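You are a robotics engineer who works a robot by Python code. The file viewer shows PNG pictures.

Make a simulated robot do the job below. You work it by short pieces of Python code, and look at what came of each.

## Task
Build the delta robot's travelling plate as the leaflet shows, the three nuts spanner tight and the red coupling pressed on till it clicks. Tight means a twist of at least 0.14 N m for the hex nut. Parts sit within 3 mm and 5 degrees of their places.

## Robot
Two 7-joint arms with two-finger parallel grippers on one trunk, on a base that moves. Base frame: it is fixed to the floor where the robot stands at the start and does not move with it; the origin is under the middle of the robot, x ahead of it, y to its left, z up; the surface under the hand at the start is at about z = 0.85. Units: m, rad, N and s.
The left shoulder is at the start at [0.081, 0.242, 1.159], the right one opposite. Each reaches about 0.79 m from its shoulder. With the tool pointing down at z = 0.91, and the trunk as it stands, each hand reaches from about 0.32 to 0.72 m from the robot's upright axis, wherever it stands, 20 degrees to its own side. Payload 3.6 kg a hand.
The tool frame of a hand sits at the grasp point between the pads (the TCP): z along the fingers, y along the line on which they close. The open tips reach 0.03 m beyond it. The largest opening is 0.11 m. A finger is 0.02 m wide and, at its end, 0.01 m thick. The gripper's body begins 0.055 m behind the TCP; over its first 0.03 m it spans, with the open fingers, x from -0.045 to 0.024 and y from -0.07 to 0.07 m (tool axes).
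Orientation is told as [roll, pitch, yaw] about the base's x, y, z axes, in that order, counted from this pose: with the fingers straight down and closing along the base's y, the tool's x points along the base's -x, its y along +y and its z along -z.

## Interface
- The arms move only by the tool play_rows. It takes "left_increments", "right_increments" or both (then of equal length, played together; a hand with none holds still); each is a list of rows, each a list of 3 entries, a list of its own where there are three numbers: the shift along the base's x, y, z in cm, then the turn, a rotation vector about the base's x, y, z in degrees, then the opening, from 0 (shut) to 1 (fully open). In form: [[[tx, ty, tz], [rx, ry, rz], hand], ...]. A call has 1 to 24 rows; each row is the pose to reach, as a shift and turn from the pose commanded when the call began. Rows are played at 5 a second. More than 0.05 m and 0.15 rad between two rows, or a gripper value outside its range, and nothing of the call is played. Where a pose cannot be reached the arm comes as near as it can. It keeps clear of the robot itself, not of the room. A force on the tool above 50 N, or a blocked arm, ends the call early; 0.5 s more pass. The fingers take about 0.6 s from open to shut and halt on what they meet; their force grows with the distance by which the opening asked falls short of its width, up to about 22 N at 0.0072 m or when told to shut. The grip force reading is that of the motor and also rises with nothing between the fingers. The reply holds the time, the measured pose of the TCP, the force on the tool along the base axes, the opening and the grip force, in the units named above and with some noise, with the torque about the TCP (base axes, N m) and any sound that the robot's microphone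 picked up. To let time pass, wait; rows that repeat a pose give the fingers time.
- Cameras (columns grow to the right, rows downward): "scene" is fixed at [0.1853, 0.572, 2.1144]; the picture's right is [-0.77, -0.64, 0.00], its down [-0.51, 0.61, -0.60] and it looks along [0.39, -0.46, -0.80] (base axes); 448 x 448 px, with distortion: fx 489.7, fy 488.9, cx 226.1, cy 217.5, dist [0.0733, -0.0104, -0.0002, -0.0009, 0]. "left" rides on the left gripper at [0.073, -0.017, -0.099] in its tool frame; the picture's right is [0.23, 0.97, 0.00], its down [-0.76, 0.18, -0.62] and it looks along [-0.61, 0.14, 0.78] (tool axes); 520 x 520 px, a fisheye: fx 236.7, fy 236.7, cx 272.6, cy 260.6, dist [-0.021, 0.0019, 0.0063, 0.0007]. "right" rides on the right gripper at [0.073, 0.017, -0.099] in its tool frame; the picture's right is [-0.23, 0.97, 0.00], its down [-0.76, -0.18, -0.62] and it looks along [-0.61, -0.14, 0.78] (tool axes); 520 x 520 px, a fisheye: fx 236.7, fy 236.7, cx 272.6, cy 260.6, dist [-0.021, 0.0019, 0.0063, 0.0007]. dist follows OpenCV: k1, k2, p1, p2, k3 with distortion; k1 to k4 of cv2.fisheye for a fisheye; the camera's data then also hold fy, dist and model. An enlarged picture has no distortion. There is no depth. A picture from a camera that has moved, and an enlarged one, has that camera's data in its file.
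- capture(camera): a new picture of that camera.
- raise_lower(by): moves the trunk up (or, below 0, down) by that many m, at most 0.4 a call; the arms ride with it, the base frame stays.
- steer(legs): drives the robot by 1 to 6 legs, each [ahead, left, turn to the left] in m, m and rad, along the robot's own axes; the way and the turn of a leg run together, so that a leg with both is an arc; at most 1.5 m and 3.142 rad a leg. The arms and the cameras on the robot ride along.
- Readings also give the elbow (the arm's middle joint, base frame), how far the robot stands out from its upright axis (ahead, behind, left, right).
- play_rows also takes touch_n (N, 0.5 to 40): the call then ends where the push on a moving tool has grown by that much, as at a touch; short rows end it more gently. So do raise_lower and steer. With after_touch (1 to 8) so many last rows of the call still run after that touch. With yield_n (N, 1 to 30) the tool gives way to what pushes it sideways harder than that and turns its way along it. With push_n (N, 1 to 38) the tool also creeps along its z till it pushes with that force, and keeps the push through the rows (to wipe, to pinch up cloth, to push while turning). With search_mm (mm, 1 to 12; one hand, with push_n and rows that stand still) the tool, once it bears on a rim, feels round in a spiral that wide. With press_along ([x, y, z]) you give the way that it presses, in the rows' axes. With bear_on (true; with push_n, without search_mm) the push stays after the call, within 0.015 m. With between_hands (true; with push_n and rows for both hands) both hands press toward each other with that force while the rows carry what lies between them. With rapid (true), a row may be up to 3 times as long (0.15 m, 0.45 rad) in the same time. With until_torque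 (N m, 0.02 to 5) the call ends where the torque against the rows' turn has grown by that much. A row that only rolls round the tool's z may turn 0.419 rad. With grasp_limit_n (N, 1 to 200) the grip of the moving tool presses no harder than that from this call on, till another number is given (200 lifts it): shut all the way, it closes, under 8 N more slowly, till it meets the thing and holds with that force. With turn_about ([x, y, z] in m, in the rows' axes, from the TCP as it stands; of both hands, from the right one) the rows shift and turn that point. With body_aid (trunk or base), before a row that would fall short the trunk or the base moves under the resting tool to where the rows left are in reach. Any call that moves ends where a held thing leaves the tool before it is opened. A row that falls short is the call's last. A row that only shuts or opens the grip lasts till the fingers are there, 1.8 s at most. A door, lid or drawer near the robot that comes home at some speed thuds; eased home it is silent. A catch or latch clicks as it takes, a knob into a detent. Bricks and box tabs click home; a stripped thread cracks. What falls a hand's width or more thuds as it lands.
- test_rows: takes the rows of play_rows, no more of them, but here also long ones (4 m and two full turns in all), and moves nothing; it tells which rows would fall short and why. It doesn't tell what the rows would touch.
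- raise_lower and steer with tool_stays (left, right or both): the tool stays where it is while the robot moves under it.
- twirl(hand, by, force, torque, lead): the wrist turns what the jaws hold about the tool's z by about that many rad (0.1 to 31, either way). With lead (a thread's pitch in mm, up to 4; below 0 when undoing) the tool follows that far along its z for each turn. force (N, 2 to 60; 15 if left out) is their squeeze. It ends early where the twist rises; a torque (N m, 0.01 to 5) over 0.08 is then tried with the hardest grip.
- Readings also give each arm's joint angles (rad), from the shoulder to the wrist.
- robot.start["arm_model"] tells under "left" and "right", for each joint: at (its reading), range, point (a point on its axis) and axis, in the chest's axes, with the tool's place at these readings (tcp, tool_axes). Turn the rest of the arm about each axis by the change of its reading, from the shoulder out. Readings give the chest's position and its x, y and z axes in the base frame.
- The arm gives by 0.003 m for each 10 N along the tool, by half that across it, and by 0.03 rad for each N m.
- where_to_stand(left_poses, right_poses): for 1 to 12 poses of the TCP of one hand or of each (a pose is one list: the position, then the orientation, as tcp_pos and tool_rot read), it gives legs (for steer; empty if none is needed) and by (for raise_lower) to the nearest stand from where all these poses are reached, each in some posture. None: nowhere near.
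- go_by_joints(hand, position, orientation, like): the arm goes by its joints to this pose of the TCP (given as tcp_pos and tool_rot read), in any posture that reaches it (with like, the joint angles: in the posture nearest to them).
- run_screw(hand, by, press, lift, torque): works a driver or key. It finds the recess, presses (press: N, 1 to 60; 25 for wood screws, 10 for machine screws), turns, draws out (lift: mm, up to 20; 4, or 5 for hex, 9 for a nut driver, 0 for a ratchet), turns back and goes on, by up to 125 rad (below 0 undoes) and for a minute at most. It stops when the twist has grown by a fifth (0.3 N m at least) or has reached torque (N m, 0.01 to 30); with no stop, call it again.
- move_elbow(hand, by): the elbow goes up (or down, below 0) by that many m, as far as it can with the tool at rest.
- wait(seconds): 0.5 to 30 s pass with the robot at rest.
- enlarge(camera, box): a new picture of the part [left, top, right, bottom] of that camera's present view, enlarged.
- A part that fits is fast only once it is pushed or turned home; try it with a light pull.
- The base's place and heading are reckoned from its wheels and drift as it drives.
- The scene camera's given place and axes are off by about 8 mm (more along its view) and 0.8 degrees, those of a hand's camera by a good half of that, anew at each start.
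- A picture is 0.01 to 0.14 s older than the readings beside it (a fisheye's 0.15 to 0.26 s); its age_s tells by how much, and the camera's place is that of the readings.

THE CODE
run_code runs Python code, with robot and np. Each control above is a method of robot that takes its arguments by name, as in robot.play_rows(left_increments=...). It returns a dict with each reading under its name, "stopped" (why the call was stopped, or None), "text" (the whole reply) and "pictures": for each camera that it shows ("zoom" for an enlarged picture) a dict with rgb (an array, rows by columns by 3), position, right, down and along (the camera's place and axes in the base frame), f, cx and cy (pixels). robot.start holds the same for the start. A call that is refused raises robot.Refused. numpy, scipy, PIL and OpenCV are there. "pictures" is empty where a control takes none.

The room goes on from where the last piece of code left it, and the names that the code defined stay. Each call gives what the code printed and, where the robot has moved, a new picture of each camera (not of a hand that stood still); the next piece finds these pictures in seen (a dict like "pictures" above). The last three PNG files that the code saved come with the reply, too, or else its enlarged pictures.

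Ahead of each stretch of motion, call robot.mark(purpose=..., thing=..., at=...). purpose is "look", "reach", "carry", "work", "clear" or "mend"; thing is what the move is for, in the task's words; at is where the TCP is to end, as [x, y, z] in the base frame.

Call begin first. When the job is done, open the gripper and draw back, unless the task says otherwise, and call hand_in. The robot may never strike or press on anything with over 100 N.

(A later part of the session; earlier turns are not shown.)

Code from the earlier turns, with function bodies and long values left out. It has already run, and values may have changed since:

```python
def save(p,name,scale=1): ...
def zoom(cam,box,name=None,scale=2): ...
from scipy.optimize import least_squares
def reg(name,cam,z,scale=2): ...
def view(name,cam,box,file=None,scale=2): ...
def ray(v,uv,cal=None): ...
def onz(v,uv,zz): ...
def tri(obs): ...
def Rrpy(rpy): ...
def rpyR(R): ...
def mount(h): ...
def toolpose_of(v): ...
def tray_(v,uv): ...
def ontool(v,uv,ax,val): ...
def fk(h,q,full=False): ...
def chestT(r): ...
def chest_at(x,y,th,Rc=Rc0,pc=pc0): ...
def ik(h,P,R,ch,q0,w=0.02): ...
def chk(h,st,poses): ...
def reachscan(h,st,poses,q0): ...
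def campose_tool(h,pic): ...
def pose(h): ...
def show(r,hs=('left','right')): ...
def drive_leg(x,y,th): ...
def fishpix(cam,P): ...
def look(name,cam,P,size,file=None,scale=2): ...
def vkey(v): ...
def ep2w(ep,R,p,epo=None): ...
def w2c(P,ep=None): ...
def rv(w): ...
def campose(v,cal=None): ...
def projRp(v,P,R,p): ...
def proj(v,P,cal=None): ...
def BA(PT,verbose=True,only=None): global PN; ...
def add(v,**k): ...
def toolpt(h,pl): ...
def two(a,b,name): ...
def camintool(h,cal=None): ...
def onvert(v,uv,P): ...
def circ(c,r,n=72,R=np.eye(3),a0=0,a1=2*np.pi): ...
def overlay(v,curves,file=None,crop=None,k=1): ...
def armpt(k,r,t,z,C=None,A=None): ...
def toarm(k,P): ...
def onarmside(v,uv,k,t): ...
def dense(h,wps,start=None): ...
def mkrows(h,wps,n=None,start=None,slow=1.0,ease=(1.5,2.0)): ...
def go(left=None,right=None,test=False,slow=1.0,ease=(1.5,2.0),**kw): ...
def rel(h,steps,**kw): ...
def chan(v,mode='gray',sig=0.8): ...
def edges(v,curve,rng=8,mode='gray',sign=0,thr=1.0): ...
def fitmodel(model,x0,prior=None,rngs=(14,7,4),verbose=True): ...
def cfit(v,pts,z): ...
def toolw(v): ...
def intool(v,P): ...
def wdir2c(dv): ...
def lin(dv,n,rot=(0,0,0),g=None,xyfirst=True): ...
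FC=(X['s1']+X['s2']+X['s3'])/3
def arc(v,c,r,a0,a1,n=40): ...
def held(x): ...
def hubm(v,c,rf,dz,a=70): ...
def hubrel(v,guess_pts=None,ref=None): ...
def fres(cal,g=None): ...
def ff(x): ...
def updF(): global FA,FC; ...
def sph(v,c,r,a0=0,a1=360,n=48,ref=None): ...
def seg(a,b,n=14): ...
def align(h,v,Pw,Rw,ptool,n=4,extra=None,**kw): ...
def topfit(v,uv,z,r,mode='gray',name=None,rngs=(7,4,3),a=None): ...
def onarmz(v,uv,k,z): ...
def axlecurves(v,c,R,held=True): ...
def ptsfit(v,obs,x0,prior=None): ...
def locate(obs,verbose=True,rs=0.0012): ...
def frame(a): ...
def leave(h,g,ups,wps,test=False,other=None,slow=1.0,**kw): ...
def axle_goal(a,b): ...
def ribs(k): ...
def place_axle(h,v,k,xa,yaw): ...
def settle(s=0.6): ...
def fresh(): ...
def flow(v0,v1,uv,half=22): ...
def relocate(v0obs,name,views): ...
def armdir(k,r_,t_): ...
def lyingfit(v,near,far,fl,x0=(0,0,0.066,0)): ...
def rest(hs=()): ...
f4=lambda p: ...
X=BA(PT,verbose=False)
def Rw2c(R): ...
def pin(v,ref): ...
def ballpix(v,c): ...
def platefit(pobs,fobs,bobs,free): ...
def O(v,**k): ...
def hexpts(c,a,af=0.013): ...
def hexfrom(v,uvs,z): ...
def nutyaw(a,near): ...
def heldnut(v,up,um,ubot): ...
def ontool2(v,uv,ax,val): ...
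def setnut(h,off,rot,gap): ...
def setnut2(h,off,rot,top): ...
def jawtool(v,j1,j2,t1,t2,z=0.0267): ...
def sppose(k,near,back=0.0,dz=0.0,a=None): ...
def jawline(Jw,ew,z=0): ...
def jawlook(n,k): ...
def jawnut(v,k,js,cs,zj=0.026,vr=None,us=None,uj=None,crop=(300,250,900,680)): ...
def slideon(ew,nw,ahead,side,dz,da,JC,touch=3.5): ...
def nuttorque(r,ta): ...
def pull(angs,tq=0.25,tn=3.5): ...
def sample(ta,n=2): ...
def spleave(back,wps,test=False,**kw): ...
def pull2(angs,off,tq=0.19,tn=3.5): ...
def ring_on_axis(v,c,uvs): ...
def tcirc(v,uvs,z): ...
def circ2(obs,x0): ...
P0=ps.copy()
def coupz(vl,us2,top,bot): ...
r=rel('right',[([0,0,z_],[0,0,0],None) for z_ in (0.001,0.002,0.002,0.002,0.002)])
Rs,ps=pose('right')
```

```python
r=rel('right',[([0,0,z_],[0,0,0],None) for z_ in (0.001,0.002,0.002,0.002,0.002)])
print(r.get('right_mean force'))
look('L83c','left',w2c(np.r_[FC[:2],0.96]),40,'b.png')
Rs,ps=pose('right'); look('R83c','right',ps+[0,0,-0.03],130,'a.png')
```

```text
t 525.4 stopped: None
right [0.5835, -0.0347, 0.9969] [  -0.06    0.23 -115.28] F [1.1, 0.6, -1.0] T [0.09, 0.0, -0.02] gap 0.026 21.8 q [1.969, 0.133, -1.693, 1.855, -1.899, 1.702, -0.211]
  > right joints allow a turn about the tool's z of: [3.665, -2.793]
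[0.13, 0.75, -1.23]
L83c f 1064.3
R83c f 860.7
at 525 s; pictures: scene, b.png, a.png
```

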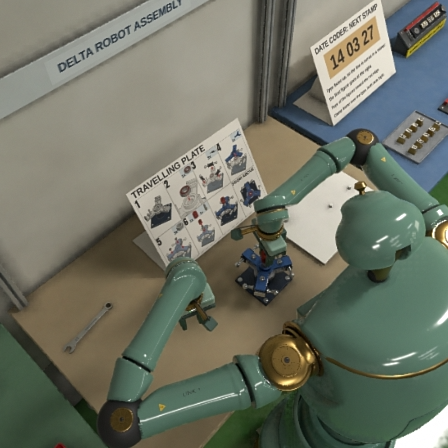

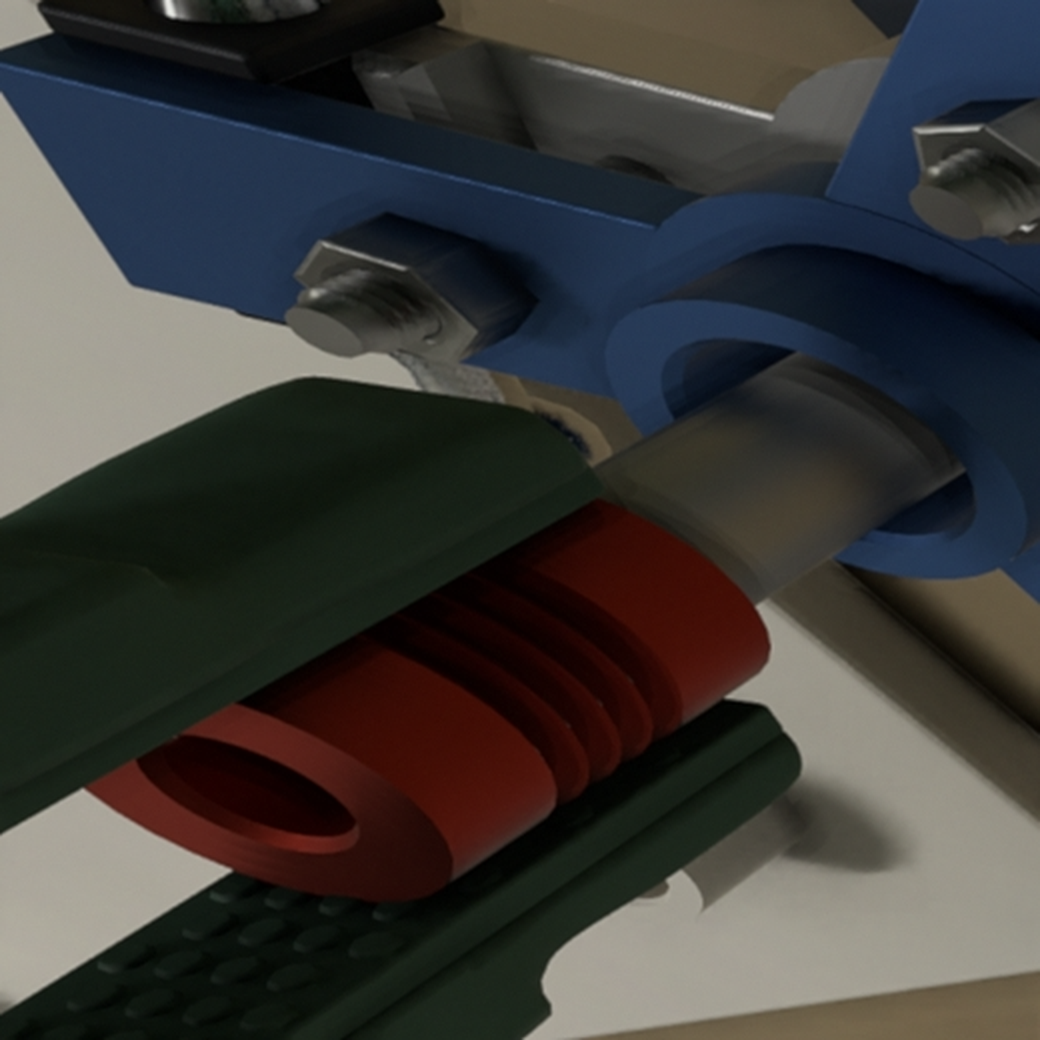

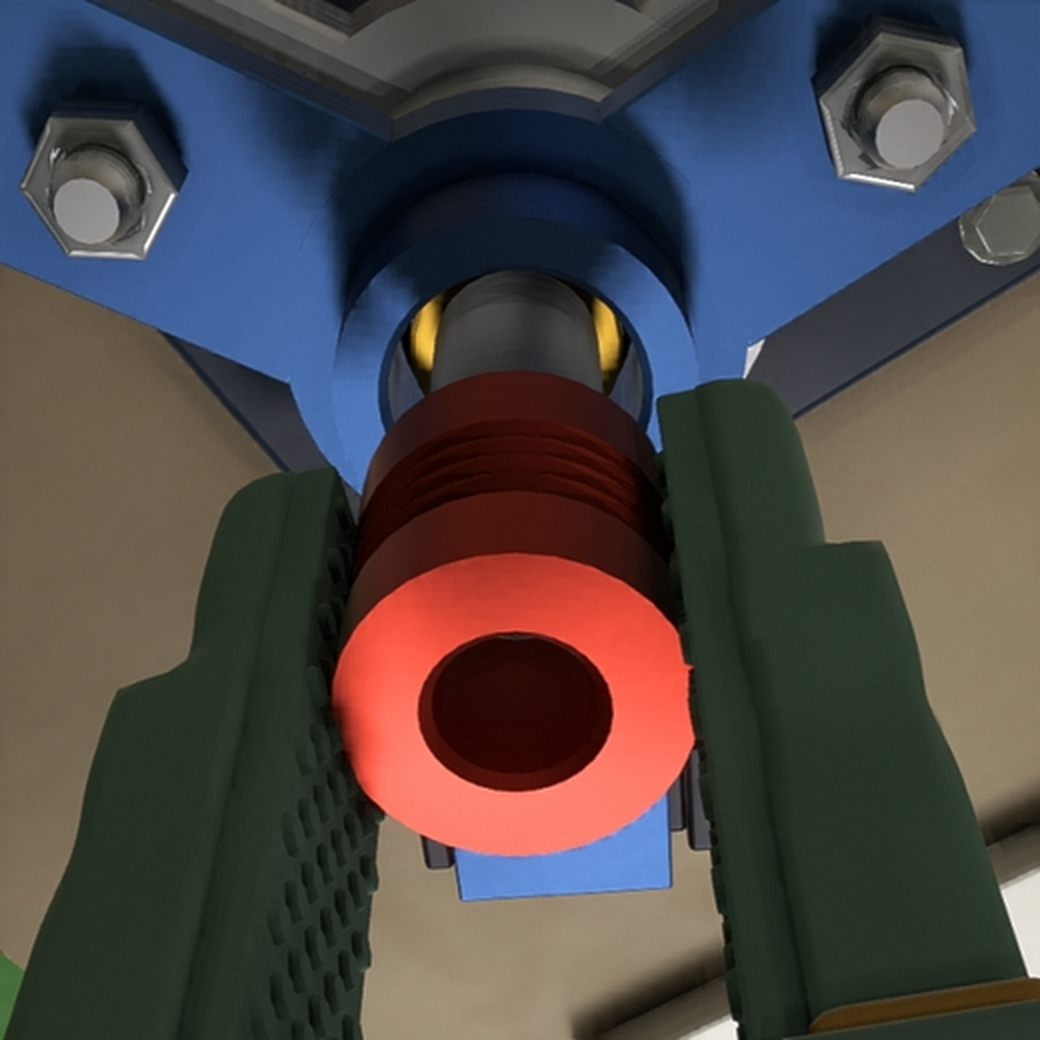

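```python
r=rel('right',[([0,0,z_],[0,0,0],None) for z_ in (-0.0015,-0.003,-0.0042,-0.0048,-0.0048,-0.0048)])
print(r.get('right_mean force'))
```

```text
t 526.7 stopped: None
right [0.5839, -0.0343, 0.9933] [  -0.06    0.23 -115.28] F [-1.6, 0.1, 4.0] T [0.01, 0.03, -0.01] gap 0.026 22.3 q [1.963, 0.129, -1.698, 1.852, -1.902, 1.698, -0.211]
  > right joints allow a turn about the tool's z of: [3.665, -2.793]
[-0.7, -0.29, 4.01]
at 527 s; pictures: scene
```

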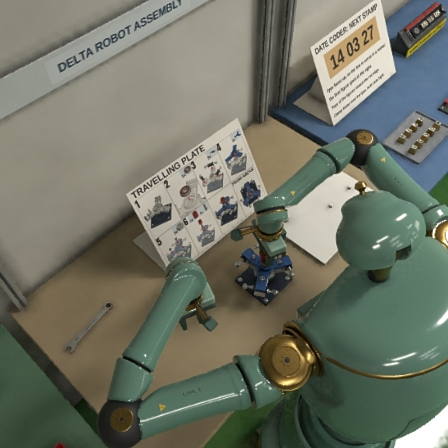

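```python
robot.mark(purpose='clear',thing='red coupling',at=[0.57,-0.22,1.06])
W=[([0.582,-0.06,1.052],[0,0,-115],0.45),([0.57,-0.22,1.06],[0,0,-115],0.5)]
r=leave('right',0.4,[0.008,0.026,0.046],W)
rest(('left','right'))
look('L85','left',w2c(np.r_[FC[:2],0.945]),96,'a.png')
look('S85','scene',np.r_[FC[:2],0.93],72,'b.png')
look('L85c','left',w2c(np.r_[FC[:2],0.965]),44,'c.png')
```

```text
t 530.0 stopped: None
right [0.5681, -0.2219, 1.0573] [  -0.34    0.   -114.65] F [0.1, -0.4, 0.3] T [-0.03, -0.02, -0.03] gap 0.0543 0.1 q [2.154, 0.709, -1.742, 2.073, -1.82, 1.827, -0.646]
  > right joints allow a turn about the tool's z of: [4.189, -2.269]
t 530.5 stopped: None
left [0.5998, 0.2433, 1.03] [  0.    -0.11 -25.9 ] F [-0.4, -1.0, 0.2] T [-0.01, -0.01, -0.02] gap 0.0306 0.1 q [1.974, 1.395, -1.552, 2.45, 2.498, -2.094, 1.587]
right [0.5686, -0.2221, 1.0578] [  -0.34    0.   -114.65] F [-0.3, -0.3, -0.2] T [0.0, -0.01, -0.01] gap 0.0543 0.1 q [2.155, 0.707, -1.744, 2.07, -1.82, 1.829, -0.648]
L85 f 215.7
S85 f 3049.8
L85c f 944.6
at 531 s; pictures: scene, right, a.png, b.png, c.png
```

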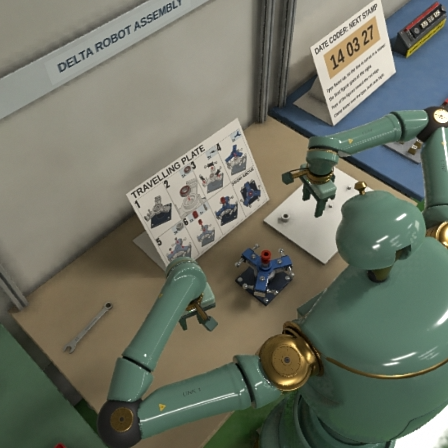

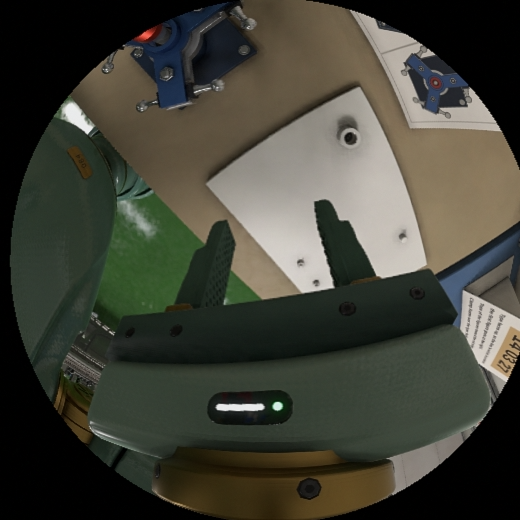

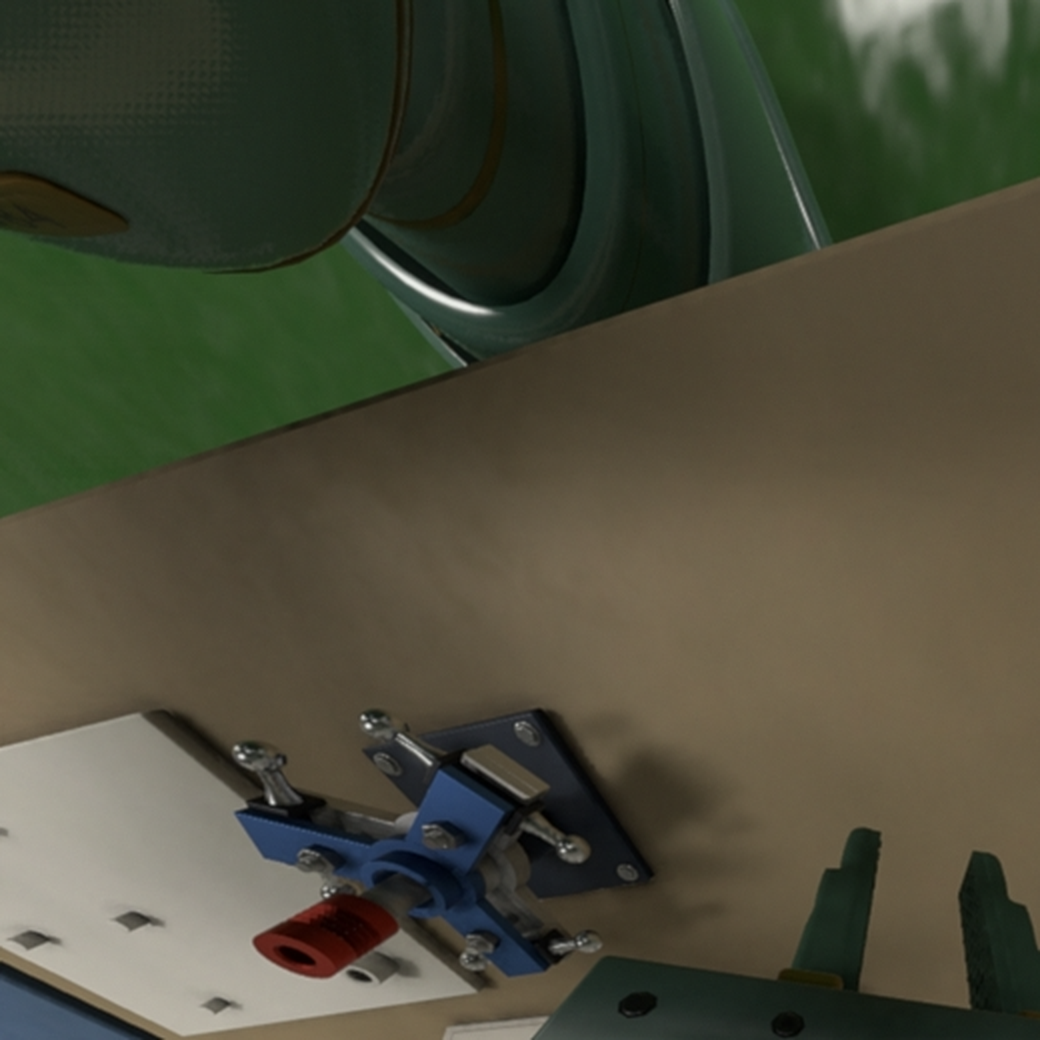

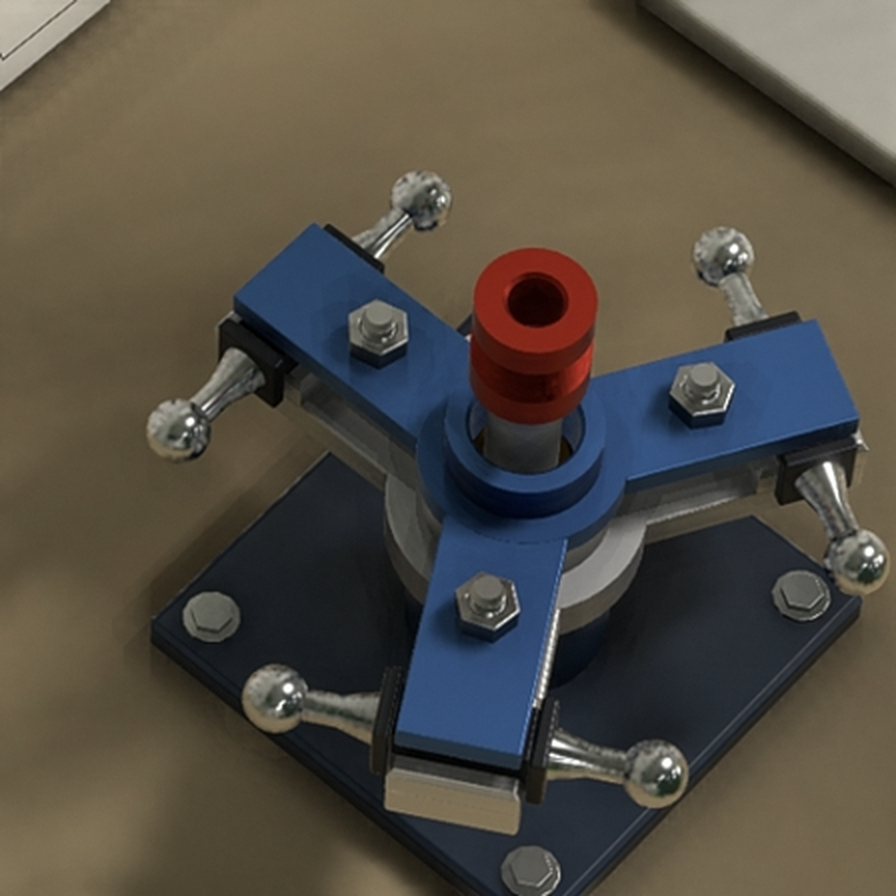

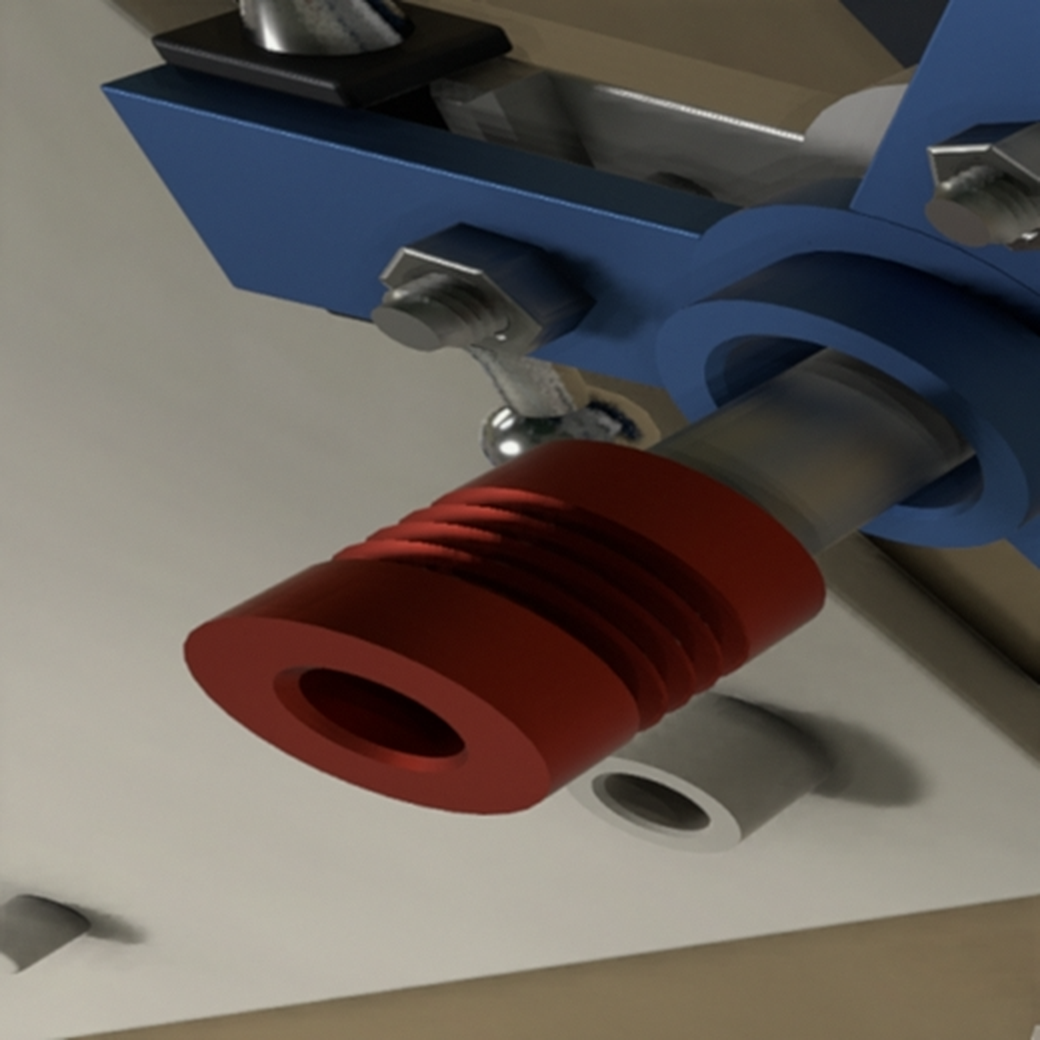

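```python
coupz('L85c',(406,327),[(184,650),(230,619),(340,630),(450,678),(530,740),(550,790),(490,814),(380,797),(260,742)],[(580,440),(680,463),(770,515),(825,590)])
look('S85t','scene',[0.58,-0.37,0.86],130,'a.png')
look('S85l','scene',[0.84,-0.08,0.98],160,'b.png')
look('R85l','right',w2c([0.78,-0.24,0.90]),90,'c.png')
```

```text
fit [ 0.5546 -0.0749  0.003 ] n [36] med res 0.16
PN [-0.1  0.3 -0.5] [ 0.  0. -0.] res [ 0. -0.]
top [0.9926] [-0.08 -0.2   0.63  0.58  0.47  0.48  0.17  0.71  0.76]
bottom [0.9625] [-0.21 -0.01  0.03  0.17]
S85t f 1686.9
S85l f 1372.1
R85l f 335.3
at 531 s; pictures: a.png, b.png, c.png
```

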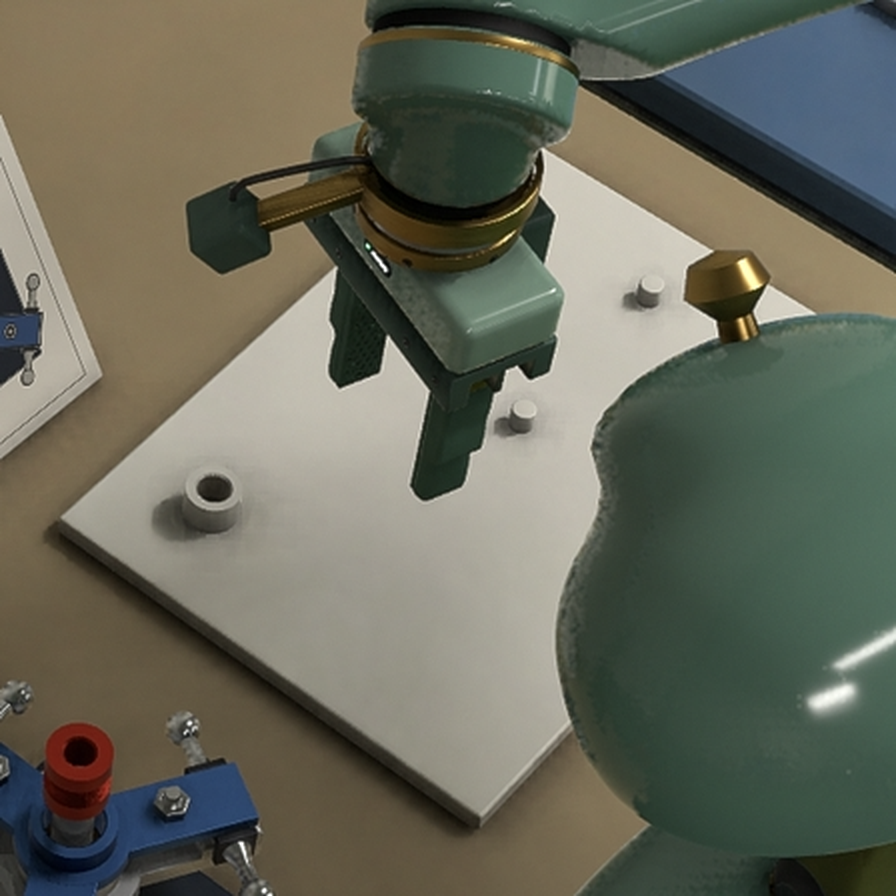

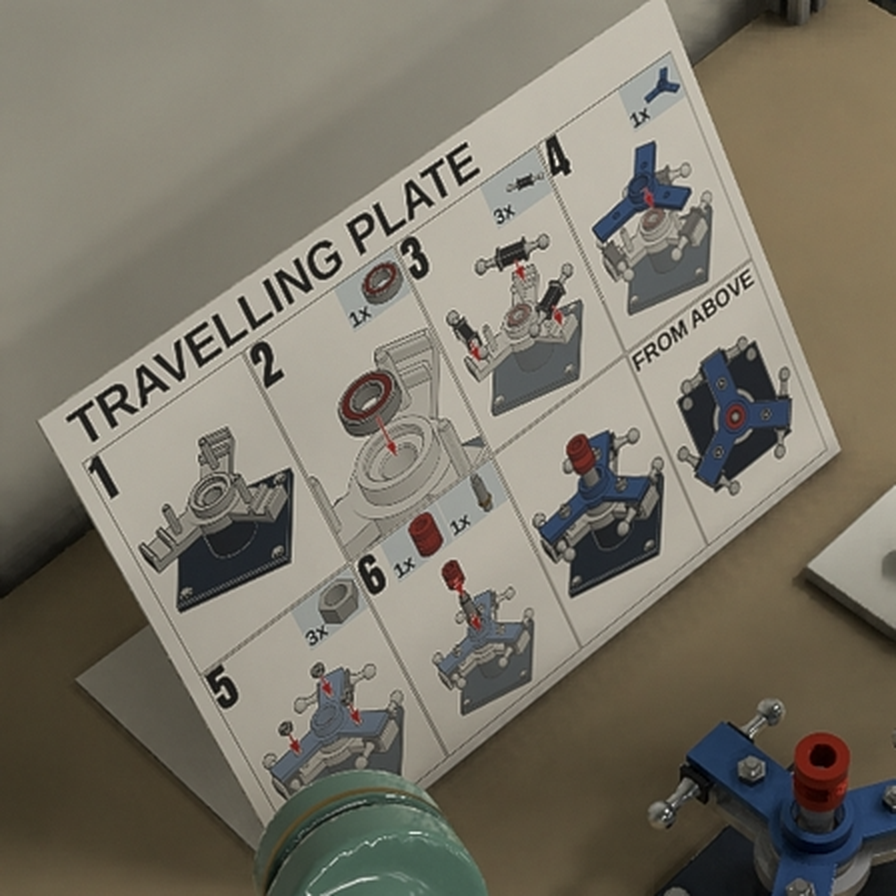

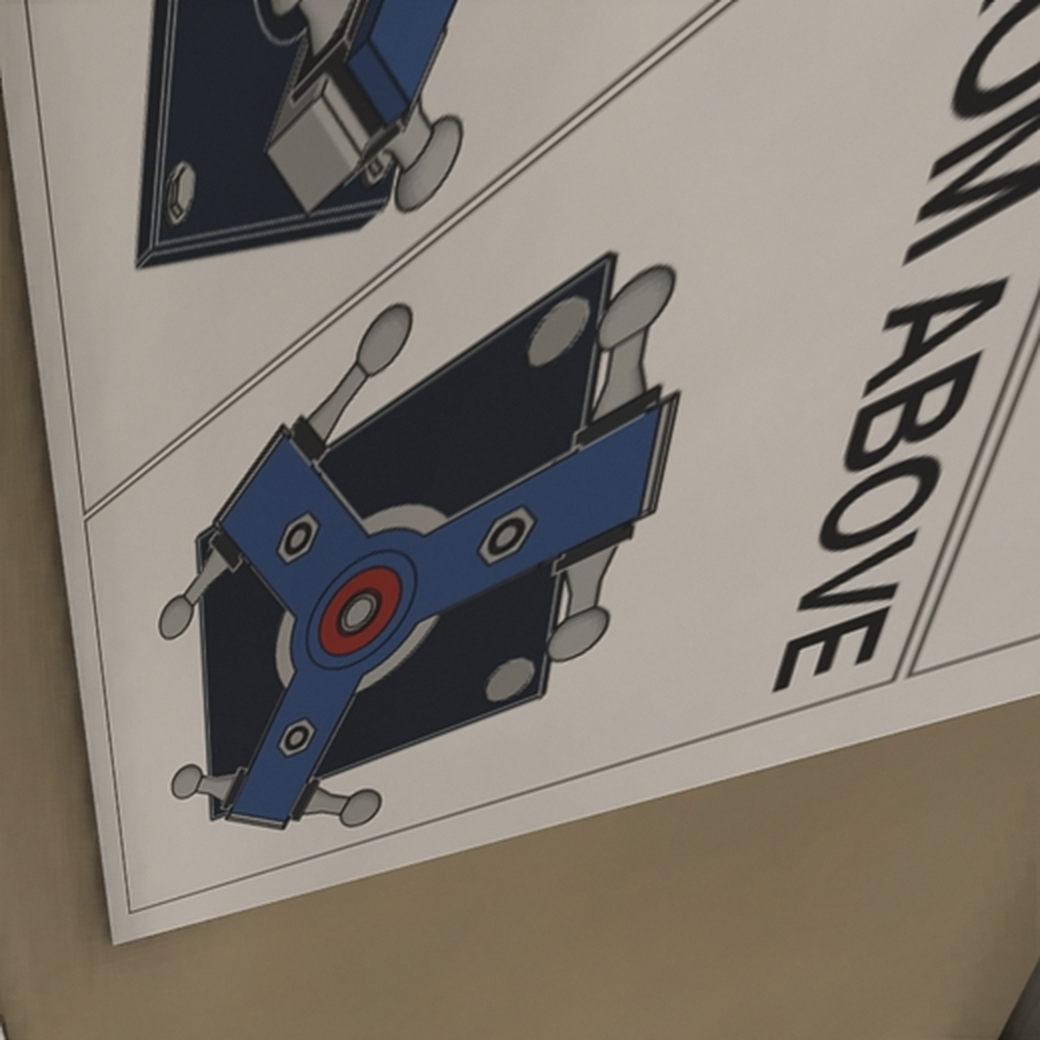

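Request:
hand_in()

```text
Handed in.
```

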